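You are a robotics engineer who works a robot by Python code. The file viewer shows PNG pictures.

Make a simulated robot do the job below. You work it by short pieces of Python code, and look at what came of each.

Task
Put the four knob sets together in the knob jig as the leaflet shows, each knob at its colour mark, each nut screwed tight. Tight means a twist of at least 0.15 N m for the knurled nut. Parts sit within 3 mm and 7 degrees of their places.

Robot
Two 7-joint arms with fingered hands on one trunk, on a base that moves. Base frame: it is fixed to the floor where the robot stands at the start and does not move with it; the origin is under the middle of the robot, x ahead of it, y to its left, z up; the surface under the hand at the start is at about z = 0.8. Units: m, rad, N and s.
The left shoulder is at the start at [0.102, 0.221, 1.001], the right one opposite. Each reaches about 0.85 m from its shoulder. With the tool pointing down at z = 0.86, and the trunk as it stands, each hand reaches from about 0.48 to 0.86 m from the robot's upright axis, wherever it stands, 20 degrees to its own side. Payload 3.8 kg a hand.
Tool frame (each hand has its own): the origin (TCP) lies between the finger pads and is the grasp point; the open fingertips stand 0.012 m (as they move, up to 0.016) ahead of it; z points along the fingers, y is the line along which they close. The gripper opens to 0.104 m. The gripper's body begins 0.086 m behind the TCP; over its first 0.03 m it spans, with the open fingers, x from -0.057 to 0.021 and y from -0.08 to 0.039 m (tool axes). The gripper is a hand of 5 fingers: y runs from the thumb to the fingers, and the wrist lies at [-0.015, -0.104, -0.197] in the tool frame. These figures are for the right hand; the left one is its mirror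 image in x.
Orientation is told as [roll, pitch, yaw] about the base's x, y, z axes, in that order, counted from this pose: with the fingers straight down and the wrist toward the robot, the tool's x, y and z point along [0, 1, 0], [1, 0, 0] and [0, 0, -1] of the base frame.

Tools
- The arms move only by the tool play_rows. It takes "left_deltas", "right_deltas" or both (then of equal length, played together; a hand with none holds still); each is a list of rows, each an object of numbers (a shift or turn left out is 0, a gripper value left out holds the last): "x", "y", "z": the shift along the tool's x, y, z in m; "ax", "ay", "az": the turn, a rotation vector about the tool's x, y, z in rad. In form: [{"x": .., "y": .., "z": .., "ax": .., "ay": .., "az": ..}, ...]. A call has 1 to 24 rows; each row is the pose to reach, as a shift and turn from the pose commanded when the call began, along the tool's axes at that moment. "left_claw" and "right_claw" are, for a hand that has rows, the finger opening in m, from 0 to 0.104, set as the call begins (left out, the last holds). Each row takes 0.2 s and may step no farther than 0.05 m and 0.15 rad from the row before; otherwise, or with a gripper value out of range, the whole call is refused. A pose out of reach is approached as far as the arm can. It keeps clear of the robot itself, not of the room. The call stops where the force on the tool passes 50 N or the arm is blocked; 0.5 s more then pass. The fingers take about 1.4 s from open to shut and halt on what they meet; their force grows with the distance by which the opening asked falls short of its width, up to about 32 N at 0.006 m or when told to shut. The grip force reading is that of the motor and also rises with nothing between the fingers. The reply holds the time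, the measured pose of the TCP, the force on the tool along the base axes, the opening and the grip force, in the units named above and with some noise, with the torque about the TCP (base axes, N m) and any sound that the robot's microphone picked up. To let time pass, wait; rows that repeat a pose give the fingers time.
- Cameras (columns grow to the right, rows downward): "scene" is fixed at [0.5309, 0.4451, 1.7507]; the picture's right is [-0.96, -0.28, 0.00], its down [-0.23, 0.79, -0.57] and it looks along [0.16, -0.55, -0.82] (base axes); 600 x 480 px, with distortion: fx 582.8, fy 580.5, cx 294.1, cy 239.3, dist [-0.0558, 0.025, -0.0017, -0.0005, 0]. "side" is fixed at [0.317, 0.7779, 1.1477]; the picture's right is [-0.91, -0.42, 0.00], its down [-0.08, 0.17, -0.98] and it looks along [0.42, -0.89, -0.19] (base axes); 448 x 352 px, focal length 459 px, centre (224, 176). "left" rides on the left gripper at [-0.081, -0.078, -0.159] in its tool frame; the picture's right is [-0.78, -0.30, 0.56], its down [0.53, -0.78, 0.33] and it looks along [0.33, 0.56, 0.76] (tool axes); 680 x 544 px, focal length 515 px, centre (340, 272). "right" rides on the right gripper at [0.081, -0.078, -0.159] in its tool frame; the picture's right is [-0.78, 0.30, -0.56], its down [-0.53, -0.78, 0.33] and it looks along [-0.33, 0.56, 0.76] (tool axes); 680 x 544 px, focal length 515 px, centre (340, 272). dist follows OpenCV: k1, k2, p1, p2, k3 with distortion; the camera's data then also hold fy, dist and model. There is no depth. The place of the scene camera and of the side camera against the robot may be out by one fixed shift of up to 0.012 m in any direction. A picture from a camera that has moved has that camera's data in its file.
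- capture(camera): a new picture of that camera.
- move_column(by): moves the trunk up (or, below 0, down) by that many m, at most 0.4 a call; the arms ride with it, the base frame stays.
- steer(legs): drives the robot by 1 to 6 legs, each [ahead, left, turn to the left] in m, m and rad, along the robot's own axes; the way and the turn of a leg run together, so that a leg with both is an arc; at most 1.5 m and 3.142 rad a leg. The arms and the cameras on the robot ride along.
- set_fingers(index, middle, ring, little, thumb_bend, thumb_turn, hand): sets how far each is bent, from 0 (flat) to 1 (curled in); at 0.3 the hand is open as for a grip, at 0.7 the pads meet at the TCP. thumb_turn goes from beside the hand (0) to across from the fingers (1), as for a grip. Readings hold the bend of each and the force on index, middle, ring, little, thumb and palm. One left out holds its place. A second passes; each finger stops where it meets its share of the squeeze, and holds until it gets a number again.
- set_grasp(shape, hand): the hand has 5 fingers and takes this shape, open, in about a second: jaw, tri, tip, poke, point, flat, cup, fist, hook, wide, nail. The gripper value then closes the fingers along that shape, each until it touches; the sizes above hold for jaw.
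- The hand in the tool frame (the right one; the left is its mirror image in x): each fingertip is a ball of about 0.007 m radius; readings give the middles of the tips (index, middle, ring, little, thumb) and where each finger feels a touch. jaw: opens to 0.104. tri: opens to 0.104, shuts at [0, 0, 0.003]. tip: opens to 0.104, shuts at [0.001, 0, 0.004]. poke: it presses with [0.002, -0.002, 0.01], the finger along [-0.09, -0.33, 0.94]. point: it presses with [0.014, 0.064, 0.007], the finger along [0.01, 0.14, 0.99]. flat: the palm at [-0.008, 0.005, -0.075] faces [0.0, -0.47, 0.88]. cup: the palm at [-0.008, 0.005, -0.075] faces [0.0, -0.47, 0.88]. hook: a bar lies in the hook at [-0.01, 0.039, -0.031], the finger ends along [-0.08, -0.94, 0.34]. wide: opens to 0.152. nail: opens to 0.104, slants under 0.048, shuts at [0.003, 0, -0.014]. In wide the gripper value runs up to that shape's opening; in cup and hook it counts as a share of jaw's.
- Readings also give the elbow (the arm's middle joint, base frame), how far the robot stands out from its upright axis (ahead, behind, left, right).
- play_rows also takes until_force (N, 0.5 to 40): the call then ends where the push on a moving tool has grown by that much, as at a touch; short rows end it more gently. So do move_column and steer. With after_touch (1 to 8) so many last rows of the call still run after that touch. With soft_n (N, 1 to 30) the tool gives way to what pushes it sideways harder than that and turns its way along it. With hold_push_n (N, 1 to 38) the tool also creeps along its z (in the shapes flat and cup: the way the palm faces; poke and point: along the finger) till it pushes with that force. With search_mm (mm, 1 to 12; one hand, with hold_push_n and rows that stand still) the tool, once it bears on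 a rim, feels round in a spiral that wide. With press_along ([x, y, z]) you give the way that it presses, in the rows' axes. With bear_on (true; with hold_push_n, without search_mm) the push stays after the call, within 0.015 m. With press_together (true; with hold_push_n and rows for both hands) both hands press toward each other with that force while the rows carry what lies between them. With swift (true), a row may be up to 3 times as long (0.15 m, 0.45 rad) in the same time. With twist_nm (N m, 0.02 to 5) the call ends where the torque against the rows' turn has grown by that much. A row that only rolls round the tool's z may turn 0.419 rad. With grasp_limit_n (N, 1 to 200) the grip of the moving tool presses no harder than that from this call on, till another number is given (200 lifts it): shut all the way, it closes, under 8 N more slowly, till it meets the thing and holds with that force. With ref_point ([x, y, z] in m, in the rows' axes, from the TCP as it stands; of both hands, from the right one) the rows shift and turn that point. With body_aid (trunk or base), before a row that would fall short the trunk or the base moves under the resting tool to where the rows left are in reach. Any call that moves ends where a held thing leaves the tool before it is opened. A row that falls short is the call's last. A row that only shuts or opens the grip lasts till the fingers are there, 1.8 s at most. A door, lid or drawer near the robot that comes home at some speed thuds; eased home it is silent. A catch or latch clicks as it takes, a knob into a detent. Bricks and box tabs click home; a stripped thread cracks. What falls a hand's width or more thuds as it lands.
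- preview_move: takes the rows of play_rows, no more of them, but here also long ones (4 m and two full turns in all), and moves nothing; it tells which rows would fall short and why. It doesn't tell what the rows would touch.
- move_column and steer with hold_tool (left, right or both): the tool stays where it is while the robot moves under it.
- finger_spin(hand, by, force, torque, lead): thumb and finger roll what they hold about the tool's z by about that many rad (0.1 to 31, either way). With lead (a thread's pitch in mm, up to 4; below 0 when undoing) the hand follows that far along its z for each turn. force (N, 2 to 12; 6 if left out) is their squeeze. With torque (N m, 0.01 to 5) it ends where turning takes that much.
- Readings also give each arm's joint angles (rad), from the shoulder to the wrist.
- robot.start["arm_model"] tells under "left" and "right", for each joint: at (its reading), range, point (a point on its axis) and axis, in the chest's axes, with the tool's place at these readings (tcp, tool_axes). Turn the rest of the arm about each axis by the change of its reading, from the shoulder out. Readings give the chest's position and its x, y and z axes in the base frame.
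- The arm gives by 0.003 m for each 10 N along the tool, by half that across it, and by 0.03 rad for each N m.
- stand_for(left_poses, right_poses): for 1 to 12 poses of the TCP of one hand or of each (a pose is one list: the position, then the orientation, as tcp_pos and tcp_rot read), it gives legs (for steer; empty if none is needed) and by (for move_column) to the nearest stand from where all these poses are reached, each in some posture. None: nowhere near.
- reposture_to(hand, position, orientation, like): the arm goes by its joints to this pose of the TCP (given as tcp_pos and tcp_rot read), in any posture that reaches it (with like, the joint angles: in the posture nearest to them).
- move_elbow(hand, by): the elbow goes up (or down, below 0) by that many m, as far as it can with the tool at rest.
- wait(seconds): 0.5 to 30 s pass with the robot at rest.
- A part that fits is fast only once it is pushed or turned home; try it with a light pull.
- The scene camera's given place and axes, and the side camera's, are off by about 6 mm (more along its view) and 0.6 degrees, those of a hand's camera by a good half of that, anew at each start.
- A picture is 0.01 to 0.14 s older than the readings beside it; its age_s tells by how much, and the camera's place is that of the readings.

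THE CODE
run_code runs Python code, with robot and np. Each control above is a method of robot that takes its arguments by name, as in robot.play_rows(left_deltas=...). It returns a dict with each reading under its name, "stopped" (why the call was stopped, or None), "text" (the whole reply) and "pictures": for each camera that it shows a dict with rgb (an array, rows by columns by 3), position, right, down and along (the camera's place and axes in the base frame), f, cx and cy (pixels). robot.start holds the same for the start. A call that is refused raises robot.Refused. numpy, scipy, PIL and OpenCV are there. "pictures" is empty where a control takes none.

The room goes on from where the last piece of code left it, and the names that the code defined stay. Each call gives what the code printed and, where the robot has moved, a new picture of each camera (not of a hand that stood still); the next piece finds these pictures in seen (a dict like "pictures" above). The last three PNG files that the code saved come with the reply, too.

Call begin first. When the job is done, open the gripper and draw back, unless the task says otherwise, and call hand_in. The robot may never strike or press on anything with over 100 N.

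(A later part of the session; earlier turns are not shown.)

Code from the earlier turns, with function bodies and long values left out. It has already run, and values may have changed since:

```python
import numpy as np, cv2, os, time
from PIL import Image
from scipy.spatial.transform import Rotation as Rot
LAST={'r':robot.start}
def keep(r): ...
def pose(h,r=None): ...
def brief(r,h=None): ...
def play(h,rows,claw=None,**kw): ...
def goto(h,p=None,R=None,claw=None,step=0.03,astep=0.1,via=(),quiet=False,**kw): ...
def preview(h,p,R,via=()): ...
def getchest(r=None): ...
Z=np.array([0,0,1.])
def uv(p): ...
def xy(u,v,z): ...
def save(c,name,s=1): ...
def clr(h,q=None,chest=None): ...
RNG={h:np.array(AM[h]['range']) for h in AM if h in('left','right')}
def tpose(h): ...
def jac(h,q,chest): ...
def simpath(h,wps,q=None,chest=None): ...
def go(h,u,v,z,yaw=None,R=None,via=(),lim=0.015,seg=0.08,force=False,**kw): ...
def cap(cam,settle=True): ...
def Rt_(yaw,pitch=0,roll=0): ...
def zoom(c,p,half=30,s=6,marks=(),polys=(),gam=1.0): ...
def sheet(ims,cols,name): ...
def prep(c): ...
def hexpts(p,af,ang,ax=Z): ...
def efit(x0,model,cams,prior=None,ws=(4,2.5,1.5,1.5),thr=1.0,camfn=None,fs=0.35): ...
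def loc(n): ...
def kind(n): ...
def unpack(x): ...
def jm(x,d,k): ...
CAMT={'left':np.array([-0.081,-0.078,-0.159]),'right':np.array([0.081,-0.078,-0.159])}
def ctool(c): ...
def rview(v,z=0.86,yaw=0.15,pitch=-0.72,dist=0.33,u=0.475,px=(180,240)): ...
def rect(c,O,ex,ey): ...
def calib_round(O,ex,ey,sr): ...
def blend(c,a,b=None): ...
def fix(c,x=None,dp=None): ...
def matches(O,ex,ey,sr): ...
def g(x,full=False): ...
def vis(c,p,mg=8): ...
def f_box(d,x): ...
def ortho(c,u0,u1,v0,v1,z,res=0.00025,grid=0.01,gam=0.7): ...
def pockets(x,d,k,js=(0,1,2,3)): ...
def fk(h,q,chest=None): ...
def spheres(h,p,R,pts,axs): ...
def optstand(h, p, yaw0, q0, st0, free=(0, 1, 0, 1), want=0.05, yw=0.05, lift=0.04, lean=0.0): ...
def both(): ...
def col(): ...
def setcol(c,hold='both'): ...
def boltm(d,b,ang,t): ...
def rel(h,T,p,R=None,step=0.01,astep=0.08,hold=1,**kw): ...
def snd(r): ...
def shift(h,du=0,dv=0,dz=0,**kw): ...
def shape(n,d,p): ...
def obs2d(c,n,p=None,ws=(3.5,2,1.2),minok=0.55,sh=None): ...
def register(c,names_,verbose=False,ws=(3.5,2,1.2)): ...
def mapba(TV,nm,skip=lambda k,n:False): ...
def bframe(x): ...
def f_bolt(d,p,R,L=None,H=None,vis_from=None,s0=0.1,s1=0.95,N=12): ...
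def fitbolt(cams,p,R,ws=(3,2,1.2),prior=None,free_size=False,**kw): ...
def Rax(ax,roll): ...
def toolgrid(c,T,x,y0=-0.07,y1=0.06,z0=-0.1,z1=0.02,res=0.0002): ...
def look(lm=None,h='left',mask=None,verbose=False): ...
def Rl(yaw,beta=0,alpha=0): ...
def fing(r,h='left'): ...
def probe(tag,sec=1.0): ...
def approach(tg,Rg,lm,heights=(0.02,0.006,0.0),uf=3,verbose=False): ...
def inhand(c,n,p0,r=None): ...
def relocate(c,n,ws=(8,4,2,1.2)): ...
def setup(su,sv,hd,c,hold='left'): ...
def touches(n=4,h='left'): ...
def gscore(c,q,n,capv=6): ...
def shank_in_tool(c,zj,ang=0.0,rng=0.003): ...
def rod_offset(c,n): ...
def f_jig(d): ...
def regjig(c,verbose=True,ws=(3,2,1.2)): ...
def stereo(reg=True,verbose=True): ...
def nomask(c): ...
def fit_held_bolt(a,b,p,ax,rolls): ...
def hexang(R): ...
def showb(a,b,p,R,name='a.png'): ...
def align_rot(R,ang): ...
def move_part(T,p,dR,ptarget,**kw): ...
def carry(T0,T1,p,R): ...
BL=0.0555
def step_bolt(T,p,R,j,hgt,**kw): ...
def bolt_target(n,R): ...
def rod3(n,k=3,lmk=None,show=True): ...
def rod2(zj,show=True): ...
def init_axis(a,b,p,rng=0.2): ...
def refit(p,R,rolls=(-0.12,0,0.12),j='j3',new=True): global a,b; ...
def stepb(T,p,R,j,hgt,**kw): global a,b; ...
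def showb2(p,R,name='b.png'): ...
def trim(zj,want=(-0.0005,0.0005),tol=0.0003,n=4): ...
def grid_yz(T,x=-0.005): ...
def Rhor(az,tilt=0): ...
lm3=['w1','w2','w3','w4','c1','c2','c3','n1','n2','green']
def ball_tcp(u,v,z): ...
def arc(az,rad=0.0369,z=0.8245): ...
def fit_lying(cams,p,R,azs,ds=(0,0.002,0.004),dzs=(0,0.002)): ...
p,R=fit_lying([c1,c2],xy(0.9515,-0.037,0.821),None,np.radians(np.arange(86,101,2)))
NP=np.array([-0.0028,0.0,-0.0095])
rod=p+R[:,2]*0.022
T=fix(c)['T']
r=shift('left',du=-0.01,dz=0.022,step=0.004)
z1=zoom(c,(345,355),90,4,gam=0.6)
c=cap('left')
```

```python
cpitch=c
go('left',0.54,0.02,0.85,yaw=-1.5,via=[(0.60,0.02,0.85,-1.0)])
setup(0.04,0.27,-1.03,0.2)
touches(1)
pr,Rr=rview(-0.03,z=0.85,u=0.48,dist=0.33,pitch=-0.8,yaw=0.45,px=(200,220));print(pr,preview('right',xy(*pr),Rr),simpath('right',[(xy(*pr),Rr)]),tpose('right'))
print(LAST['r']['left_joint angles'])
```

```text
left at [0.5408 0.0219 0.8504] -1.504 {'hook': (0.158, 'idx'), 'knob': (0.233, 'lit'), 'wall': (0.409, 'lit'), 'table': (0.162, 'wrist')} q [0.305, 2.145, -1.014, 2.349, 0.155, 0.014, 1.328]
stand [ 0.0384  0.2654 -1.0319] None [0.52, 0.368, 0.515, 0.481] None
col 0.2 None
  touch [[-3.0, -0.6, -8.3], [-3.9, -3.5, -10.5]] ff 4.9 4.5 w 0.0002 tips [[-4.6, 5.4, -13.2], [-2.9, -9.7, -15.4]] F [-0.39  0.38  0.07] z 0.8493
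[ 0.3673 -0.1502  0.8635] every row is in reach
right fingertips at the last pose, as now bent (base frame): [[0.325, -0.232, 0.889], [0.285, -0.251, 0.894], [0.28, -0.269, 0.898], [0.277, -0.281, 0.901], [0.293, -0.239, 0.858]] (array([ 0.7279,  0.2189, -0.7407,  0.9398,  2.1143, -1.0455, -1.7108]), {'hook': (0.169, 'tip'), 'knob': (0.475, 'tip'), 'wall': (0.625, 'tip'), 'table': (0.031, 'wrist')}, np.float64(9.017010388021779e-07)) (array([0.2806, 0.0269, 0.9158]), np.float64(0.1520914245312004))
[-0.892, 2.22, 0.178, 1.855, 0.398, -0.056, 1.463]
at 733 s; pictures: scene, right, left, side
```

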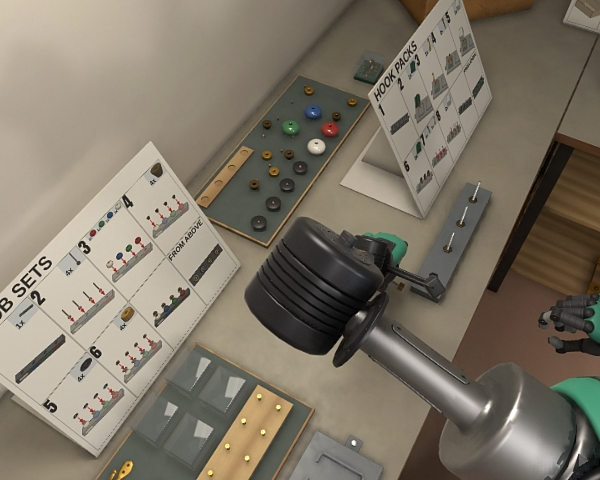

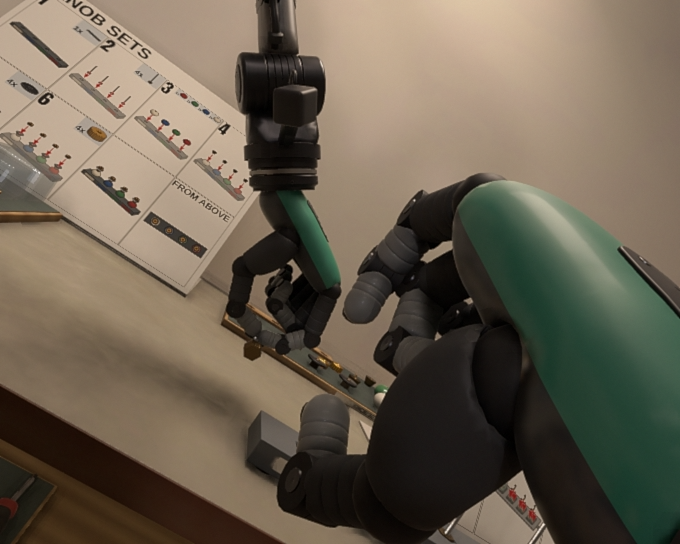

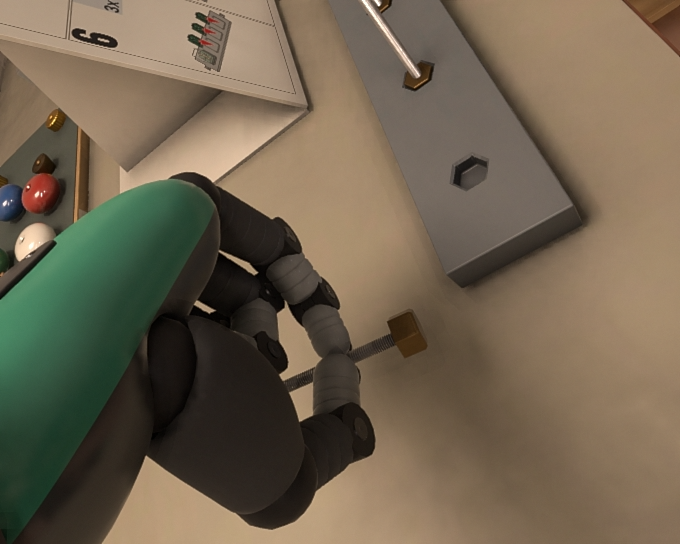

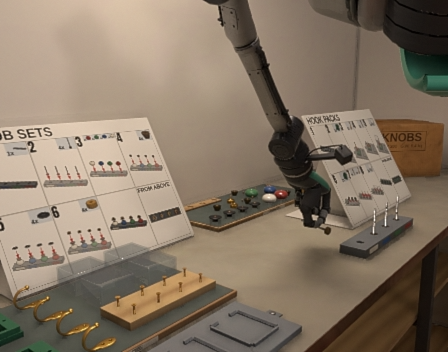

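```python
a0,b0=both()
go('right',0.36,-0.17,0.875,R=Rt_(0.45,-0.75))
a,b=both();T=fix(a)['T']
best=None;cs=[nomask(a),nomask(b)]
for c in cs:prep(c)
for dr in np.arange(0.05,0.6,0.05):
  for yy in (-0.05,0,0.05):
    axT=np.array([np.cos(dr),yy,-np.sin(dr)]);axT/=np.linalg.norm(axT)
    for s in (0.021,0.023,0.025):
        pT=np.array([-0.003,-0.0015,-0.009])-axT*s;x=np.cross(axT,[0,0,-1]);x/=np.linalg.norm(x);RT=np.array([x,np.cross(axT,x),axT]).T
        sc=sum(gscore(c,*f_bolt(fix(c),T[0]+T[1]@pT,T[1]@RT)) for c in cs)
        if best is None or sc>best[0]:best=(sc,pT,RT,dr)
print(best[3])
p,R,info,dh=fitbolt(cs,T[0]+T[1]@best[1],T[1]@best[2],ws=(5,3,2,1.2),s0=0.03,s1=0.95,N=20);pT=T[1].T@(p-T[0]);RT=T[1].T@R;print(np.round(pT*1000,1),np.round(RT,3),info)
sheet([zoom(c,p+R[:,2]*0.02,80,4,gam=0.6,polys=[f_bolt(fix(c),p,R)[0]],marks=[p+R[:,2]*BL]) for c in (a,b)],2,'a.png')
```

```text
right at [ 0.3605 -0.1701  0.8752] 0.448 {'hook': (0.18, 'tip'), 'knob': (0.493, 'tip'), 'wall': (0.633, 'tip'), 'table': (0.055, 'wrist')} q [0.766, 0.241, -0.735, 0.948, 2.058, -1.063, -1.635]
0.2
[-25.1  -2.9  -5.7] [[-0.042  0.204  0.978]
 [ 0.998  0.053  0.032]
 [-0.046  0.977 -0.206]] [(51, 79, 0.28), (54, 79, 0.35)]
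at 737 s; pictures: scene, right, side, a.png
```

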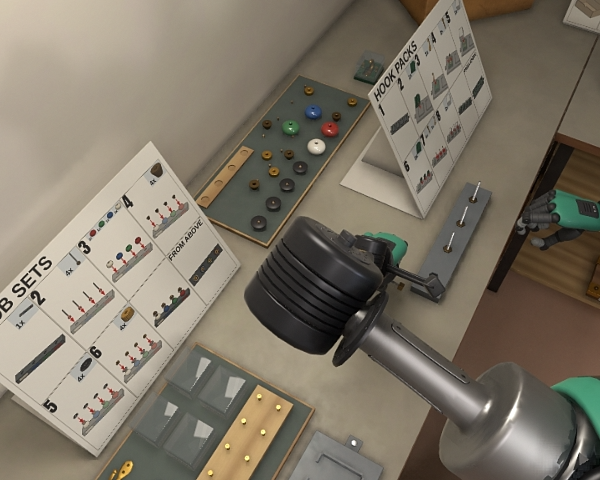

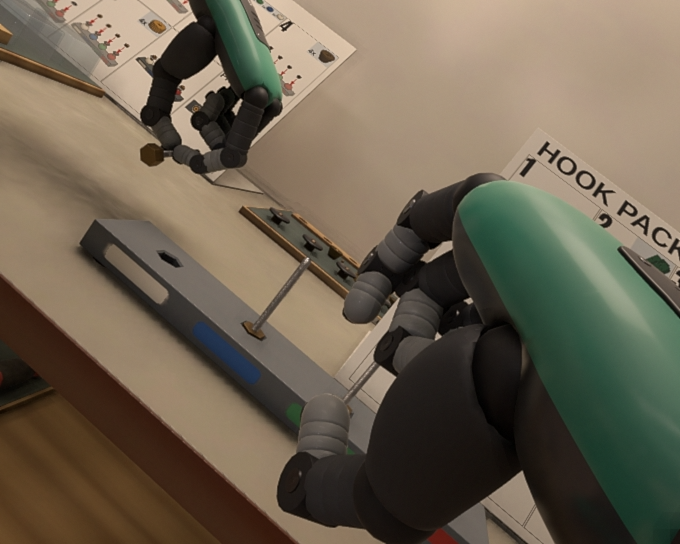

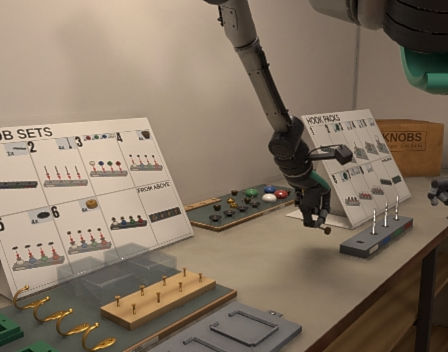

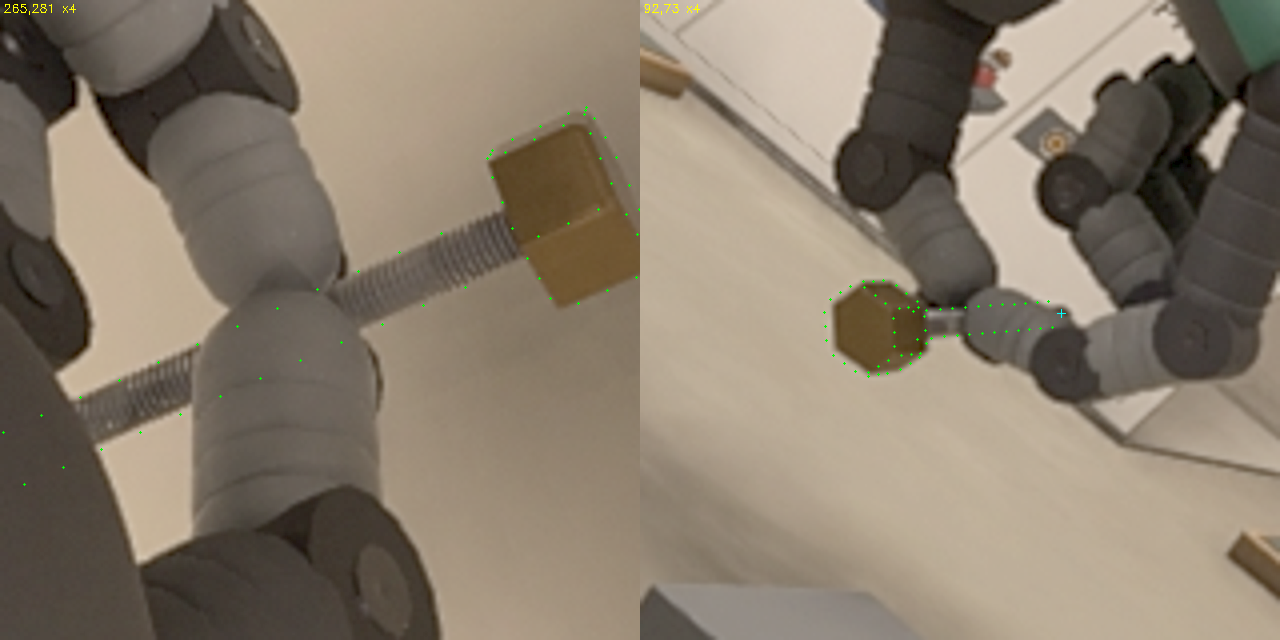

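```python
def tool_for_upright(pj,az):
    """tool pose so that the held bolt (pT,RT) is upright with its junction at pj, tool z heading az"""
    up=RT[:,2];f=np.array([0,0,1.])-up*up[2];f/=np.linalg.norm(f);A=np.array([f,np.cross(up,f),up]).T
    fw=xy(np.cos(az),np.sin(az),0);B=np.array([fw,np.cross(Z,fw),Z]).T;Rw=B@A.T
    return pj-Rw@pT,Rw
go('left',0.49,0.0,0.885,yaw=-1.57)
print(LAST['r']['left_elbow'])
r=keep(robot.move_elbow(hand='left',by=-0.2));print(r['text'][:200]);print(r['left_joint angles'],uv(np.array(r['left_elbow'])))
ph,Rh=tool_for_upright(xy(0.4746,-0.027,0.86),0.0);pl,_=tool_for_upright(xy(0.4746,-0.027,0.8296),0.0)
print(uv(ph),'cam',uv(ph+Rh@CAMT['left']),uv(pl+Rh@CAMT['left']))
print(simpath('left',[(ph,Rh),(pl,Rh)]));print(preview('left',pl,Rh,via=[(ph,Rh)]))
touches(1)
```

```text
left at [0.4894 0.0002 0.8863] -1.565 {'hook': (0.161, 'lit'), 'knob': (0.3, 'lit'), 'wall': (0.431, 'elbow'), 'table': (0.198, 'wrist')} q [-0.787, 2.321, 0.173, 2.0, 0.456, -0.122, 1.485]
[0.5744, 0.1772, 1.3391]
time_s: 739.4
left_tcp_pos: [0.4757, -0.1186, 0.8847]
left_tcp_rot: [0.002, 0.004, -1.811]
left_force: [0.4, 0.1, -1.9]
left_moment: [-0.05, 0.02, 0.0]
left_width: 0.0002
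left_finger_force: 4.7
left_s
[-1.122, 1.929, 0.698, 2.002, 1.155, -0.44, 0.468] [0.538  0.3876 1.2456]
[ 0.4854 -0.029   0.8834] cam [0.3126 0.0463 0.8345] [0.3126 0.0463 0.8041]
(array([-1.1519,  2.5656,  0.509 ,  1.9951,  0.1072, -1.8915,  1.3097]), {'hook': (0.139, 'tip'), 'knob': (0.29, 'tip'), 'wall': (0.402, 'tip'), 'table': (0.142, 'wrist')}, np.float64(0.25672012966818125))
left hand would fall short: row 1, 2 (row 1: joint 1, 2 at its end (1 is at the shoulder); short by 0.012 m and 0.506 rad; another posture of the arm reaches the last pose; with body_aid the robot looks for a place from which the rows are in reach)
left fingertips at the last pose, as now bent (base frame): [[0.449, -0.148, 0.853], [0.412, -0.13, 0.876], [0.409, -0.127, 0.893], [0.406, -0.124, 0.906], [0.451, -0.134, 0.855]]
  touch [[-2.6, -0.6, -7.3], [-2.6, -2.9, -10.0]] ff 4.9 4.3 w 0.0002 tips [[-4.6, 5.4, -13.2], [-2.9, -9.7, -15.4]] F [-0.14 -0.34  0.04] z 0.8869
at 740 s; pictures: scene, left, side
```

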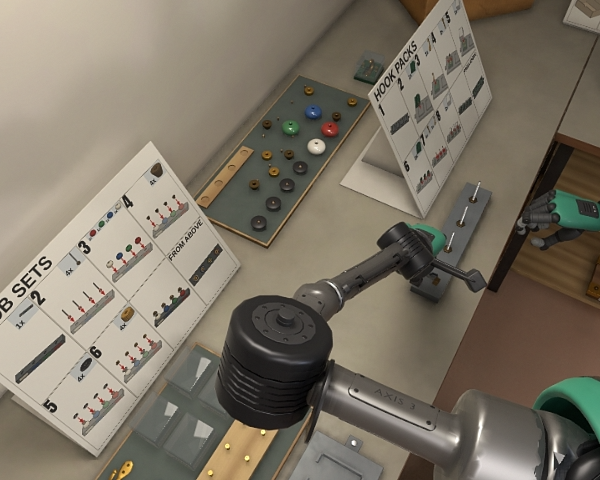

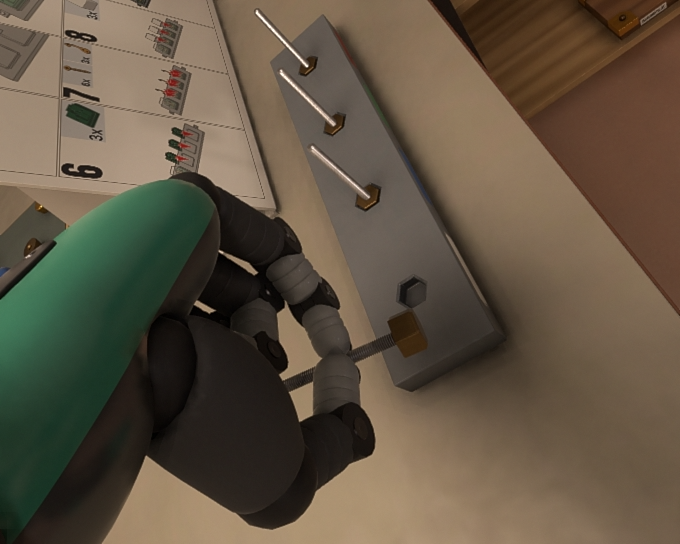

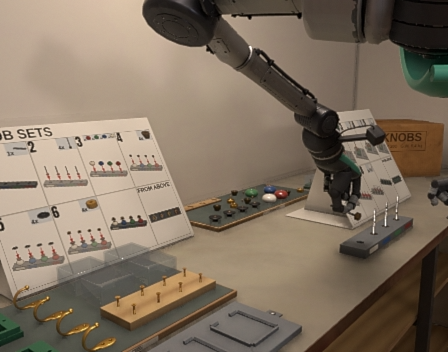

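```python
qn=np.array(LAST['r']['left_joint angles']);ch=getchest()
def selfmotion(h,p,R,chest,n=60,seed=0):
    rs=np.random.RandomState(seed);out=[]
    for i in range(n):
        q=rs.uniform(RNG[h][:,0],RNG[h][:,1])
        for it in range(60):
            pp,RR,J=jac(h,q,chest);e=np.r_[p-pp,0.3*Rot.from_matrix(R@RR.T).as_rotvec()];J[3:]*=0.3
            dq=J.T@np.linalg.solve(J@J.T+1e-4*np.eye(6),e);dq*=min(1,0.4/np.abs(dq).max())
            q=np.clip(q+dq,RNG[h][:,0],RNG[h][:,1])
            if np.linalg.norm(e)<1e-4:out.append(q);break
    return out
T=pose('left')
for pp in (T[0],xy(0.49,-0.05,0.93),xy(0.49,-0.10,0.93),xy(0.55,-0.03,0.90)):
    S=selfmotion('left',pp,T[1],ch,n=40);S=[q for q in S if q[4]>-0.5 and q[5]<0.5]
    S.sort(key=lambda q:-fk('left',q,ch)[2][3][2]);print(uv(pp))
    for q in S:print('  ',np.round(q,2),np.round(uv(fk('left',q,ch)[2][3]),3))
```

```text
[0.4902 0.0008 0.8869]
   [-0.76  2.44  0.09  2.    2.72  0.11 -0.69] [0.5   0.292 1.356]
   [-0.76  2.42  0.1   2.    2.86  0.1  -0.85] [0.503 0.296 1.353]
   [-0.76  2.38  0.13  2.    0.04 -0.1   1.94] [0.507 0.304 1.347]
   [-0.78  2.3   0.19  2.    0.64 -0.13  1.29] [0.516 0.321 1.333]
   [-1.05  1.96  0.62  2.    1.16 -0.41  0.49] [0.535 0.384 1.257]
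   [-1.15  1.91  0.74  2.    1.17 -0.45  0.44] [0.536 0.392 1.244]
   [ 1.97  1.24 -2.37  2.    1.17 -0.46  0.43] [0.536 0.393 1.241]
   [ 0.61  1.26 -0.85  2.    1.1  -0.79  0.17] [0.516 0.43  1.139]
   [ 0.38  1.16 -0.57  2.    1.06 -0.89  0.1 ] [0.503 0.434 1.108]
   [ 0.37 -0.4   0.56  2.    0.07 -1.74 -1.07] [0.215 0.212 0.97 ]
   [ 0.37 -0.4   0.56  2.    0.07 -1.74 -1.07] [0.215 0.212 0.97 ]
   [ 0.12  0.36  0.1   2.    0.67 -1.47 -0.41] [0.359 0.371 0.954]
   [ 0.29 -0.26  0.45  2.    0.2  -1.72 -0.93] [0.237 0.244 0.952]
   [ 0.26 -0.2   0.4   2.    0.26 -1.71 -0.87] [0.248 0.259 0.947]
   [ 0.15  0.16  0.2   2.    0.54 -1.58 -0.56] [0.316 0.334 0.94 ]
   [ 0.22 -0.09  0.33  2.    0.36 -1.67 -0.76] [0.269 0.285 0.94 ]
[ 0.49 -0.05  0.93]
   [-0.72  2.57  0.16  1.91  2.86 -0.   -0.68] [0.479 0.266 1.378]
   [-0.72  2.57  0.16  1.91  2.85 -0.   -0.66] [0.479 0.266 1.378]
   [-0.88  2.22  0.5   1.91  1.44 -0.33  0.47] [0.524 0.326 1.313]
   [-1.15  2.04  0.87  1.91  1.35 -0.53  0.38] [0.537 0.355 1.259]
   [ 1.76  1.16 -2.    1.91  1.3  -0.63  0.34] [0.538 0.366 1.229]
   [ 0.61  1.   -0.62  1.91  1.06 -1.08  0.1 ] [0.504 0.382 1.089]
   [ 0.53  0.93 -0.5   1.91  1.01 -1.15  0.05] [0.493 0.378 1.069]
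   [ 0.52 -0.4   0.49  1.91 -0.02 -1.76 -0.98] [0.232 0.179 0.99 ]
   [ 0.52 -0.4   0.49  1.91 -0.02 -1.76 -0.98] [0.232 0.179 0.99 ]
   [ 0.35  0.43 -0.07  1.91  0.7  -1.5  -0.26] [0.401 0.329 0.977]
   [ 0.47 -0.3   0.41  1.91  0.08 -1.76 -0.88] [0.25  0.199 0.976]
   [ 0.35  0.33 -0.    1.91  0.63 -1.56 -0.33] [0.38  0.314 0.967]
   [ 0.35  0.3   0.02  1.91  0.6  -1.58 -0.36] [0.373 0.308 0.964]
   [ 0.39 -0.05  0.23  1.91  0.32 -1.71 -0.64] [0.3   0.248 0.956]
[ 0.49 -0.1   0.93]
   [-0.92  2.46  0.46  1.74  1.74 -0.22  0.35] [0.502 0.262 1.333]
   [-1.15  2.24  0.83  1.74  1.48 -0.47  0.38] [0.529 0.298 1.274]
   [ 1.72  0.99 -1.95  1.74  1.36 -0.63  0.33] [0.536 0.316 1.229]
   [ 0.81  0.88 -0.79  1.74  1.04 -1.08  0.1 ] [0.505 0.332 1.09 ]
   [ 0.78  0.85 -0.73  1.74  1.02 -1.11  0.08] [0.5   0.331 1.081]
   [ 0.61 -0.4   0.46  1.74 -0.07 -1.67 -0.92] [0.242 0.161 1.004]
   [ 0.61 -0.4   0.46  1.74 -0.07 -1.67 -0.92] [0.242 0.161 1.004]
   [ 0.53  0.49 -0.27  1.74  0.74 -1.39 -0.17] [0.431 0.301 1.004]
   [ 0.57 -0.31  0.38  1.74  0.03 -1.67 -0.84] [0.259 0.177 0.991]
   [ 0.5   0.36 -0.15  1.74  0.63 -1.47 -0.26] [0.402 0.284 0.986]
   [ 0.49  0.28 -0.09  1.74  0.57 -1.51 -0.32] [0.385 0.274 0.98 ]
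   [ 0.49 -0.01  0.13  1.74  0.32 -1.62 -0.56] [0.322 0.229 0.97 ]
[ 0.55 -0.03  0.9 ]
   [-0.81  2.47  0.12  1.75  0.57  0.12  1.48] [0.5   0.277 1.348]
   [-0.83  2.41  0.17  1.75  0.04  0.1   1.97] [0.507 0.289 1.34 ]
   [-0.83  2.38  0.2   1.75  2.86 -0.1  -0.88] [0.51  0.296 1.335]
   [-0.84  2.37  0.21  1.75  2.73 -0.11 -0.76] [0.512 0.299 1.333]
   [-1.09  2.05  0.68  1.75  1.67 -0.38  0.02] [0.536 0.357 1.264]
   [-1.15  2.02  0.76  1.75  1.62 -0.42  0.03] [0.537 0.363 1.254]
   [ 1.9   1.16 -2.26  1.75  1.58 -0.47  0.03] [0.538 0.369 1.242]
   [ 0.43  0.93 -0.38  1.75  1.1  -1.09 -0.18] [0.487 0.393 1.062]
   [ 0.62 -0.32  0.68  1.75  0.01 -1.73 -1.13] [0.267 0.172 0.995]
   [ 0.33  0.54 -0.01  1.75  0.83 -1.38 -0.39] [0.421 0.351 0.989]
   [ 0.34  0.33  0.13  1.75  0.67 -1.51 -0.53] [0.383 0.317 0.968]
   [ 0.47 -0.09  0.45  1.75  0.27 -1.69 -0.88] [0.304 0.228 0.966]
   [ 0.46 -0.07  0.43  1.75  0.3  -1.68 -0.86] [0.309 0.234 0.964]
   [ 0.38  0.14  0.27  1.75  0.5  -1.61 -0.68] [0.346 0.279 0.959]
at 740 s; pictures: none, as the robot has not moved
```

```python
def swing(h,p,R,q,chest,dz=-1,n=200):
    """null-space walk that lowers the elbow; returns the q path"""
    out=[q.copy()];prev=None
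    for i in range(n):
        pp,RR,J=jac(h,q,chest);N=np.linalg.svd(J)[2][-1]
        if prev is None:
            s=np.sign((fk(h,q+1e-3*N,chest)[2][3][2]-fk(h,q,chest)[2][3][2])*dz)
        else:s=np.sign(N@prev)
        prev=N*s;q=q+0.04*prev
        for it in range(2):
            pp,RR,J=jac(h,q,chest);e=np.r_[p-pp,Rot.from_matrix(R@RR.T).as_rotvec()];q=q+np.linalg.pinv(J)@e
        out.append(q.copy())
        if (q<RNG[h][:,0]).any() or (q>RNG[h][:,1]).any() or fk(h,q,chest)[2][3][2]<1.05:break
    return np.array(out)
for pp in (xy(0.49,0.06,0.89),xy(0.49,0.10,0.89),xy(0.49,0.14,0.89),xy(0.45,0.10,0.89),xy(0.49,0.05,0.85)):
    q0=swing('left',T[0],T[1],qn,ch,dz=1,n=15)[-1]
    q,w,e=simpath('left',[(pp,T[1])],q=q0,chest=ch);P=swing('left',pp,T[1],q,ch)
    print(uv(pp),np.round(q,2),round(e,4),'->',np.round(P[-1],2),'q1 range',P[:,0].min().round(2),P[:,0].max().round(2),np.round(uv(fk('left',P[-1],ch)[2][3]),3))
```

```text
[0.49 0.06 0.89] [-0.55  1.94  0.04  2.15  1.08 -0.28  0.56] 0.0 -> [-1.16  1.63  0.77  2.15  1.17 -0.55  0.25] q1 range -1.16 -0.55 [0.516 0.467 1.217]
[0.49 0.1  0.89] [-0.22  1.93 -0.34  2.22  1.06 -0.23  0.51] 0.0 -> [ 2.23  1.76 -2.57  2.22  1.2  -0.66  0.04] q1 range -0.22 2.23 [0.484 0.519 1.182]
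[0.49 0.14 0.89] [-0.01  2.01 -0.65  2.28  0.97 -0.12  0.56] 0.0 -> [ 2.31  2.08 -2.57  2.28  1.21 -0.86 -0.21] q1 range -0.01 2.31 [0.427 0.562 1.124]
[0.45 0.1  0.89] [-0.13  1.82 -0.4   2.34  0.84 -0.38  0.67] 0.0 -> [ 2.19  1.75 -2.58  2.34  1.02 -0.67  0.24] q1 range -0.13 2.19 [0.485 0.519 1.184]
[0.49 0.05 0.85] [-0.91  1.92  0.32  2.06  0.87 -0.28  0.7 ] 0.0 -> [-1.15  1.79  0.62  2.06  1.01 -0.39  0.46] q1 range -1.15 -0.91 [0.529 0.428 1.229]
at 740 s; pictures: none, as the robot has not moved
```

```python
def ik(h,p,R,q,chest):
    q=np.array(q,float)
    for it in range(60):
        pp,RR,J=jac(h,q,chest);e=np.r_[p-pp,0.3*Rot.from_matrix(R@RR.T).as_rotvec()];J[3:]*=0.3
        q=np.clip(q+J.T@np.linalg.solve(J@J.T+1e-5*np.eye(6),e),RNG[h][:,0],RNG[h][:,1])
    return q
def jpath(h,qa,qb,chest,n=9):
    for s in np.linspace(0,1,n):
        q=qa+(qb-qa)*s;p_,R_,pts,_=fk(h,q,chest);print('  ',np.round(uv(p_),3),'z',np.round(uv(R_[:,2]),2),'elbow',np.round(uv(pts[3]),2),{k:v[0] for k,v in clr(h,q,chest).items()})
pg=xy(0.50,0.01,0.91)
for like in ([0.0,1.2,-0.2,2,1.06,-0.89,0.1],[0.38,1.16,-0.57,2,1.06,-0.89,0.1]):
    qb=ik('left',pg,T[1],like,ch);print(np.round(qb,2));jpath('left',ik('left',pg,T[1],qn,ch),qb,ch)
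    print(simpath('left',[(ph,Rh),(pl,Rh)],q=qb,chest=ch))
```

```text
[ 0.23  1.1  -0.31  2.03  1.09 -1.02  0.01]
   [0.5  0.01 0.91] z [-0. -0. -1.] elbow [0.53 0.41 1.25] {'hook': 0.168, 'knob': 0.299, 'wall': 0.412, 'table': 0.228}
   [0.54  0.035 0.917] z [ 0.05  0.02 -1.  ] elbow [0.53 0.44 1.25] {'hook': 0.181, 'knob': 0.264, 'wall': 0.412, 'table': 0.237}
   [0.566 0.057 0.92 ] z [ 0.08  0.04 -1.  ] elbow [0.52 0.46 1.23] {'hook': 0.195, 'knob': 0.239, 'wall': 0.388, 'table': 0.241}
   [0.579 0.073 0.919] z [ 0.08  0.05 -1.  ] elbow [0.51 0.48 1.21] {'hook': 0.208, 'knob': 0.224, 'wall': 0.375, 'table': 0.241}
   [0.581 0.08  0.914] z [ 0.07  0.05 -1.  ] elbow [0.5  0.49 1.19] {'hook': 0.213, 'knob': 0.219, 'wall': 0.372, 'table': 0.237}
   [0.572 0.076 0.909] z [ 0.05  0.04 -1.  ] elbow [0.5  0.49 1.16] {'hook': 0.211, 'knob': 0.222, 'wall': 0.379, 'table': 0.232}
   [0.555 0.062 0.905] z [ 0.03  0.03 -1.  ] elbow [0.49 0.48 1.14] {'hook': 0.2, 'knob': 0.236, 'wall': 0.395, 'table': 0.228}
   [0.53  0.039 0.904] z [ 0.01  0.02 -1.  ] elbow [0.49 0.47 1.11] {'hook': 0.185, 'knob': 0.261, 'wall': 0.413, 'table': 0.213}
   [0.5  0.01 0.91] z [-0. -0. -1.] elbow [0.49 0.44 1.09] {'hook': 0.168, 'knob': 0.299, 'wall': 0.433, 'table': 0.191}
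(array([ 0.3039,  0.6427, -1.0298,  1.8263, -0.9277, -1.3321,  0.2929]), {'hook': (0.139, 'tip'), 'knob': (0.306, 'lit'), 'wall': (0.453, 'wrist'), 'table': (0.01, 'wrist')}, np.float64(1.1296567739981525e-07))
[ 0.38  1.23 -0.53  2.03  1.15 -0.9   0.09]
   [0.5  0.01 0.91] z [-0. -0. -1.] elbow [0.53 0.41 1.25] {'hook': 0.168, 'knob': 0.299, 'wall': 0.412, 'table': 0.228}
   [0.537 0.033 0.917] z [ 0.05  0.02 -1.  ] elbow [0.53 0.44 1.25] {'hook': 0.18, 'knob': 0.267, 'wall': 0.413, 'table': 0.237}
   [0.561 0.053 0.92 ] z [ 0.07  0.03 -1.  ] elbow [0.52 0.46 1.24] {'hook': 0.192, 'knob': 0.243, 'wall': 0.392, 'table': 0.241}
   [0.573 0.067 0.919] z [ 0.07  0.04 -1.  ] elbow [0.51 0.47 1.23] {'hook': 0.203, 'knob': 0.229, 'wall': 0.379, 'table': 0.24}
   [0.575 0.073 0.915] z [ 0.06  0.04 -1.  ] elbow [0.51 0.48 1.21] {'hook': 0.208, 'knob': 0.224, 'wall': 0.377, 'table': 0.237}
   [0.567 0.069 0.91 ] z [ 0.04  0.03 -1.  ] elbow [0.51 0.48 1.19] {'hook': 0.205, 'knob': 0.228, 'wall': 0.384, 'table': 0.233}
   [0.551 0.056 0.907] z [ 0.02  0.02 -1.  ] elbow [0.5  0.48 1.16] {'hook': 0.196, 'knob': 0.241, 'wall': 0.399, 'table': 0.229}
   [0.528 0.035 0.906] z [ 0.    0.01 -1.  ] elbow [0.5  0.46 1.14] {'hook': 0.183, 'knob': 0.265, 'wall': 0.414, 'table': 0.228}
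   [0.5  0.01 0.91] z [-0. -0. -1.] elbow [0.51 0.44 1.13] {'hook': 0.168, 'knob': 0.299, 'wall': 0.433, 'table': 0.229}
(array([ 0.4037,  0.6838, -1.1508,  1.8263, -0.8674, -1.3946,  0.3438]), {'hook': (0.139, 'tip'), 'knob': (0.306, 'lit'), 'wall': (0.438, 'elbow'), 'table': (0.011, 'wrist')}, np.float64(1.1203927311810217e-07))
at 740 s; pictures: none, as the robot has not moved
```

```python
goto('left',pg,T[1],quiet=True)
r0=LAST['r'];qb=ik('left',pg,T[1],[0.38,1.16,-0.57,2,1.06,-0.89,0.1],getchest())
r=keep(robot.reposture_to(hand='left',position=r0['left_tcp_pos'],orientation=r0['left_tcp_rot'],like=[float(x) for x in qb]));brief(r,'left');snd(r);print(r['left_joint angles'],col())
touches(1)
pv=preview('left',ph,Rh);print(pv)
if pv.startswith('every row'):
    r=goto('left',ph+Z*0.01,Rh,step=0.01,astep=0.07);snd(r);touches(1);print(r['left_joint angles'])
```

```text
left t 744.3 p [0.488, -0.1119, 0.9092] rot [-0.002, 0.001, -1.81] F [0.1, -0.2, -0.3] M [0.0, -0.02, 0.01] w 0.0002 gf 4.5 stop None
[0.354, 1.22, -0.501, 2.028, 1.136, -0.908, 0.082] 0.19999999999999998
  touch [[-3.0, 0.2, -8.8], [-2.5, -2.9, -10.3]] ff 4.8 4.5 w 0.0002 tips [[-4.6, 5.4, -13.2], [-2.9, -9.7, -15.4]] F [ 0.03 -0.37 -0.4 ] z 0.9091
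every row is in reach
left fingertips at the last pose, as now bent (base frame): [[0.449, -0.148, 0.881], [0.412, -0.13, 0.904], [0.409, -0.127, 0.921], [0.406, -0.125, 0.934], [0.451, -0.134, 0.883]]
left t 749.4 p [0.4619, -0.1467, 0.8942] rot [1.366, -0.031, -1.813] F [0.4, -0.5, -0.1] M [0.01, 0.03, 0.05] w 0.0002 gf 5.1 stop None
  touch [[-1.8, -0.1, -7.5], [-3.2, -3.4, -9.0]] ff 4.4 4.5 w 0.0002 tips [[-4.6, 5.4, -13.2], [-2.9, -9.7, -15.4]] F [-0.18 -0.06  0.23] z 0.8941
[0.407, 0.716, -1.105, 1.948, -0.824, -1.424, 0.244]
at 750 s; pictures: scene, left, side
```

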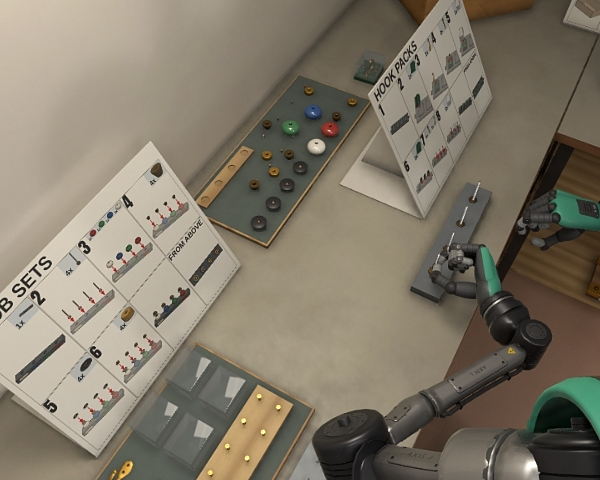

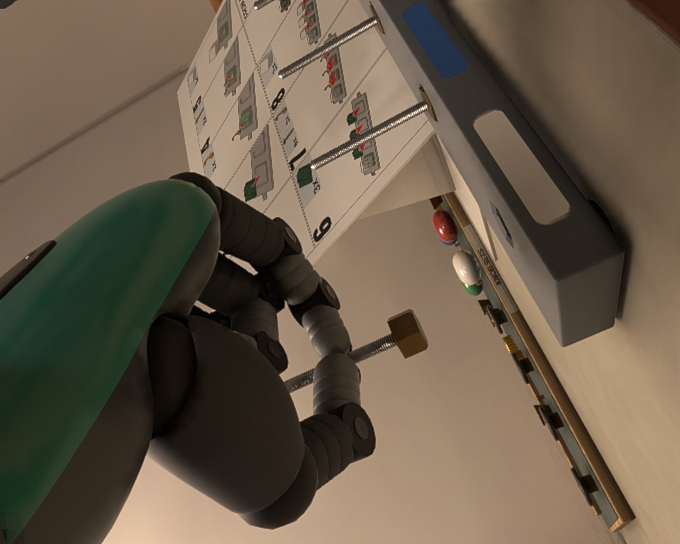

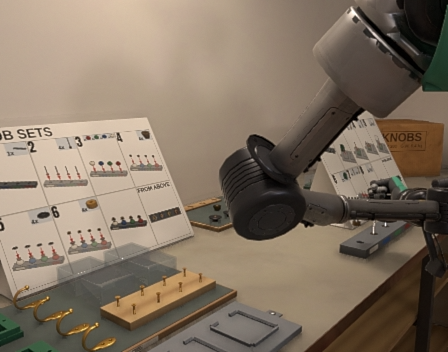

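```python
a,b=stereo();T=fix(a)['T'];cs=[nomask(a),nomask(b)]
p,R,info,dh=fitbolt(cs,T[0]+T[1]@pT,T[1]@RT,ws=(4,2.5,1.2),s0=0.03,s1=0.95,N=20);pT=T[1].T@(p-T[0]);RT=T[1].T@R;print(np.round(pT*1000,1),np.round(RT,3),info,uv(p),uv(R[:,2]),hexang(R))
print('elbow',uv(np.array(LAST['r']['left_elbow'])),'cam',uv(np.array(a['position'])))
sheet([zoom(c,p+R[:,2]*0.015,80,4,gam=0.6,polys=[f_bolt(fix(c),p,R)[0],f_jig(fix(c))[0]],marks=[p+R[:,2]*BL]) for c in (a,b)],2,'a.png');save(b,'b.png')
```

```text
reg left [ 1.   0.2 -0.6  0.4 -0.  -0.4] [(113, 172, 0.23)]
  reg right [ 0.9 -0.1  0.1 -0.4  0.9  0. ] [(88, 172, 0.19)]
[-24.7  -2.6  -4.8] [[-0.034  0.228  0.973]
 [ 0.998  0.066  0.019]
 [-0.06   0.971 -0.23 ]] [(59, 79, 0.3), (40, 73, 0.55)] [ 0.4762 -0.0276  0.8701] [-0.0261  0.0118  0.9996] 0.46118299884046354
elbow [0.4382 0.3646 1.0078] cam [0.314  0.0459 0.8443]
at 750 s; pictures: scene, side, a.png, b.png
```

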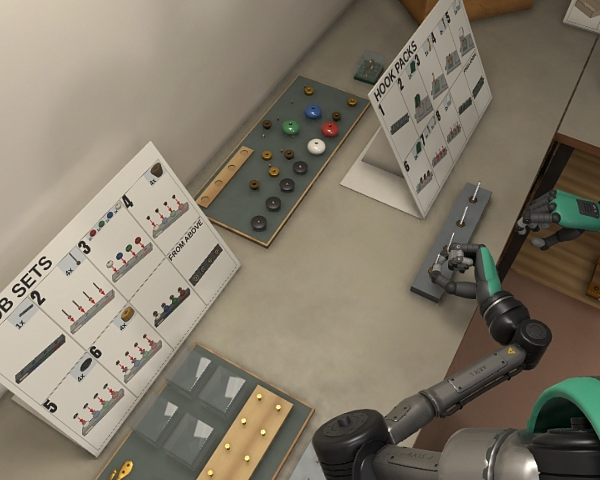

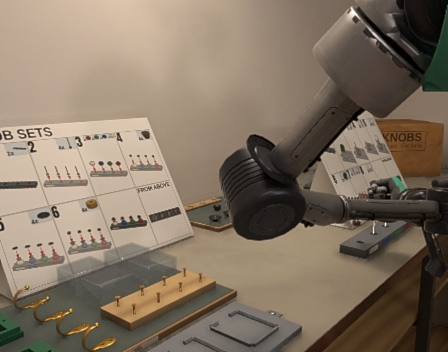

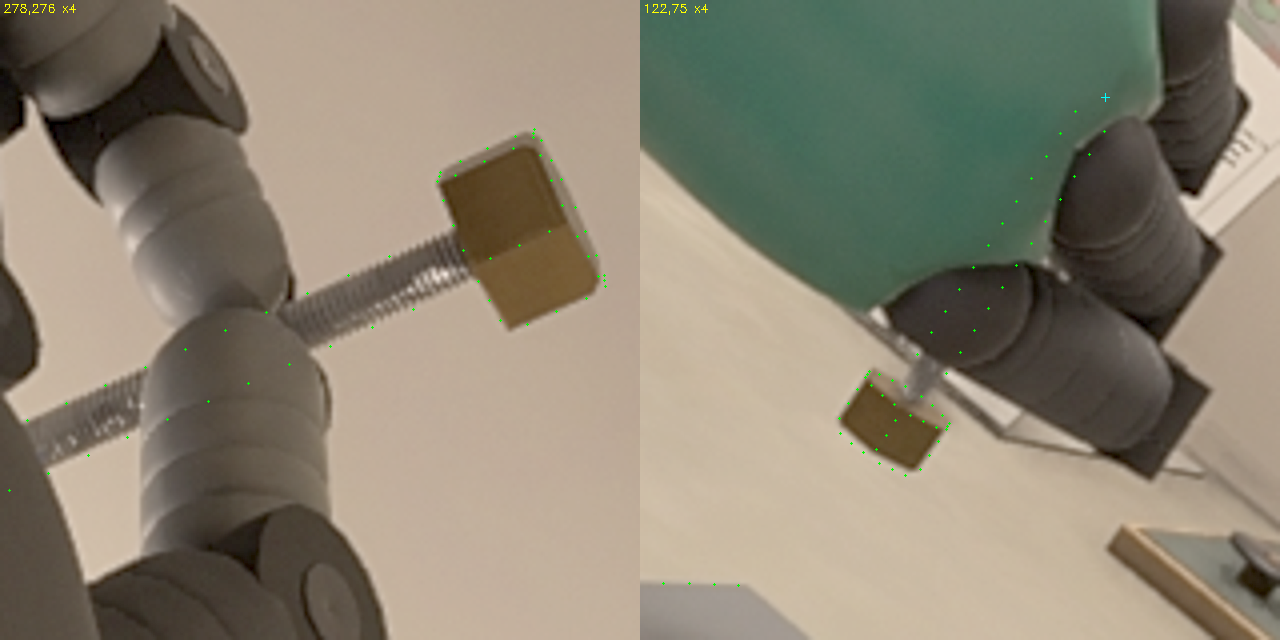

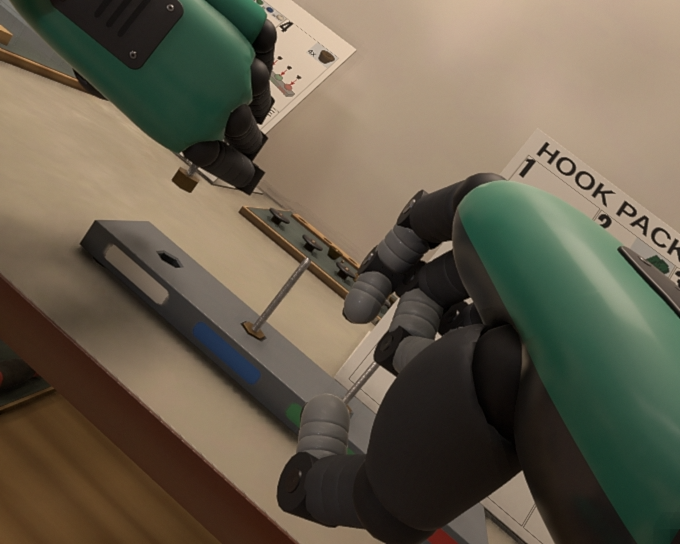

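```python
pt,Rt2=tool_for_upright(xy(0.4746,-0.0275,0.8296+0.006),0.0)
Rt2=Rot.from_rotvec(0.5*Rot.from_matrix(Rt2@T[1].T).as_rotvec()).as_matrix()@T[1];pt=xy(0.4746,-0.0275,0.8356)-Rt2@pT
r=rel('left',T,pt,Rt2,step=0.004,until_force=2);brief(r,'left')
a,b=stereo();T=fix(a)['T'];p=T[0]+T[1]@pT;R=T[1]@RT;print(uv(p))
z=[zoom(c,p+R[:,2]*0.005,70,4,gam=0.6,polys=[f_bolt(fix(c),p,R)[0],f_jig(fix(c))[0]]) for c in (a,b)]
if not r['stopped']:
    r=shift('left',dz=-(p[2]-0.8296)-0.0012,step=0.0006,until_force=0.8);brief(r,'left')
    touches(2)
    a,b=stereo();T=fix(a)['T'];p=T[0]+T[1]@pT;R=T[1]@RT;print(uv(p))
    z+=[zoom(c,p+R[:,2]*0.005,70,4,gam=0.6,polys=[f_bolt(fix(c),p,R)[0],f_jig(fix(c))[0]]) for c in (a,b)]
sheet(z,2,'a.png')
```

```text
left t 752.7 p [0.4622, -0.1467, 0.8588] rot [1.352, -0.028, -1.811] F [0.3, 0.1, -0.3] M [0.0, 0.0, 0.04] w 0.0002 gf 5.1 stop None
  reg left [ 0.4  0.6  0.3  0.3 -0.9  0.1] [(28, 172, 0.15)]
  reg right [ 0.9 -0.   0.1 -0.1  0.8 -0.1] [(89, 172, 0.2)]
[ 0.4745 -0.0266  0.8354]
STOP stopped in row 13 (left hand): the force on the tool changed by as much as was asked; the commanded pose now lies on the row's line, as far along as the tool got
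left t 756.6 p [0.4626, -0.1468, 0.8529] rot [1.352, -0.028, -1.811] F [0.5, 0.2, 1.3] M [0.0, 0.0, 0.01] w 0.0002 gf 4.5 stop stopped in row 13 (left hand): the force on the tool changed by as much as was asked; the commanded pose now lies on the row's line, as far along as the tool got
  touch [[-2.5, -0.1, -7.8], [-3.0, -3.3, -9.1]] ff 4.5 4.7 w 0.0002 tips [[-4.6, 5.4, -13.2], [-2.9, -9.7, -15.4]] F [0.1  0.26 1.06] z 0.8529
  reg left [0.2 0.9 0.3 1.3 1.3 0. ] [(48, 172, 0.31)]
  reg right [ 0.8 -0.1  0.1 -0.5  0.8  0.1] [(87, 172, 0.23)]
[ 0.4752 -0.0265  0.8297]
at 758 s; pictures: scene, left, side, a.png
```

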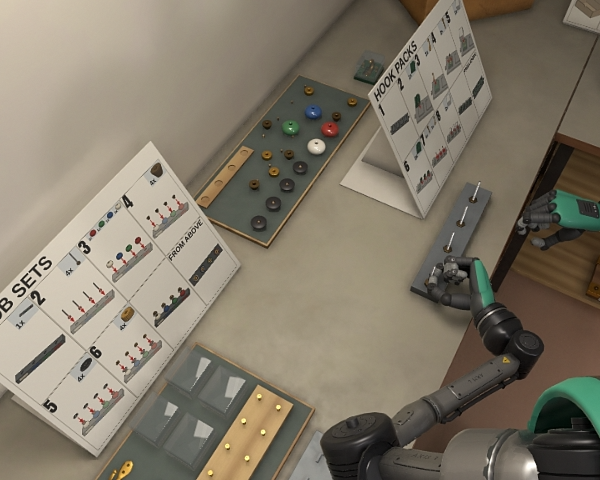

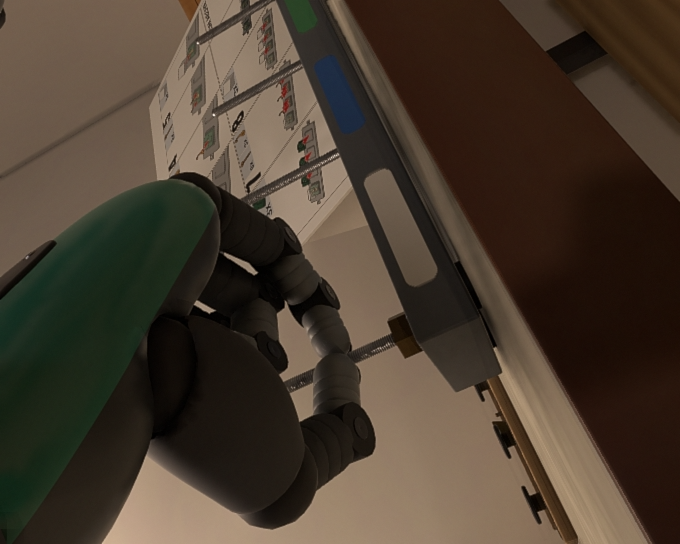

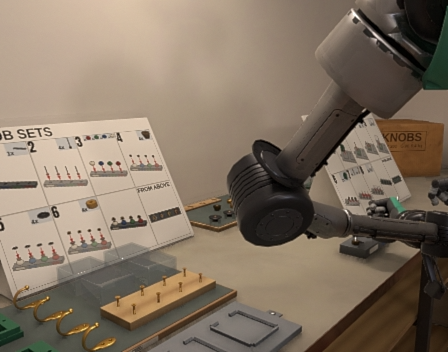

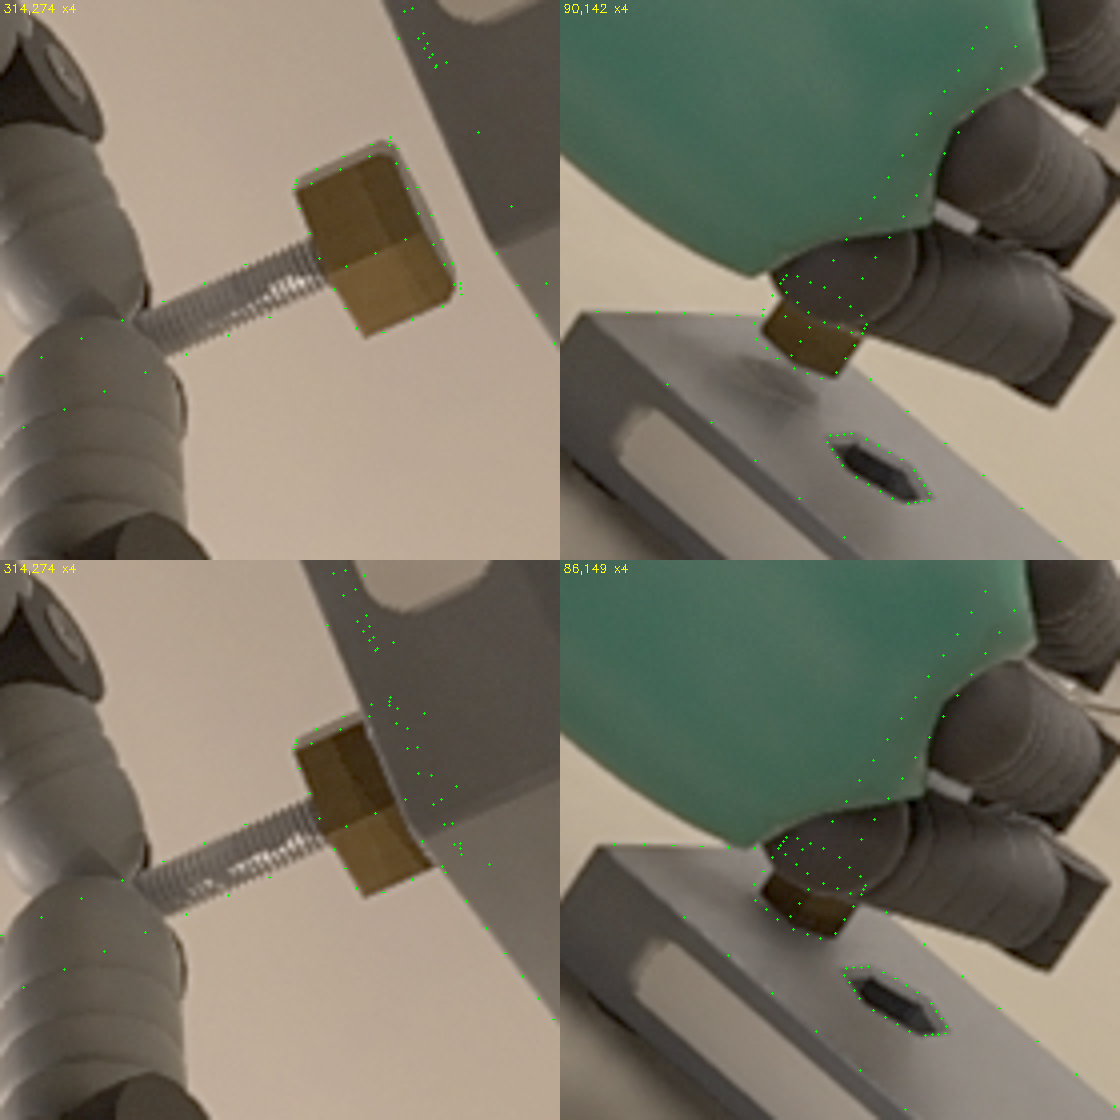

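```python
r=play('left',[{}]*4,claw=0.022);brief(r,'left');snd(r)
a,b=both();z=[zoom(c,p+R[:,2]*0.015,80,4,gam=0.6,polys=[f_bolt(fix(c),p,R)[0]]) for c in (a,b)]
sheet(z,2,'a.png');touches(1)
```

```text
left t 760.0 p [0.4627, -0.1469, 0.8526] rot [1.352, -0.028, -1.811] F [-0.2, 0.0, 0.0] M [0.02, 0.02, 0.01] w 0.022 gf 0.0 stop None
  touch [[nan, nan, nan], [nan, nan, nan]] ff 0.1 0.1 w 0.022 tips [[-3.4, 18.4, -13.7], [-2.6, -19.2, -14.8]] F [-0.16 -0.22  0.3 ] z 0.8526
at 761 s; pictures: scene, left, side, a.png
```

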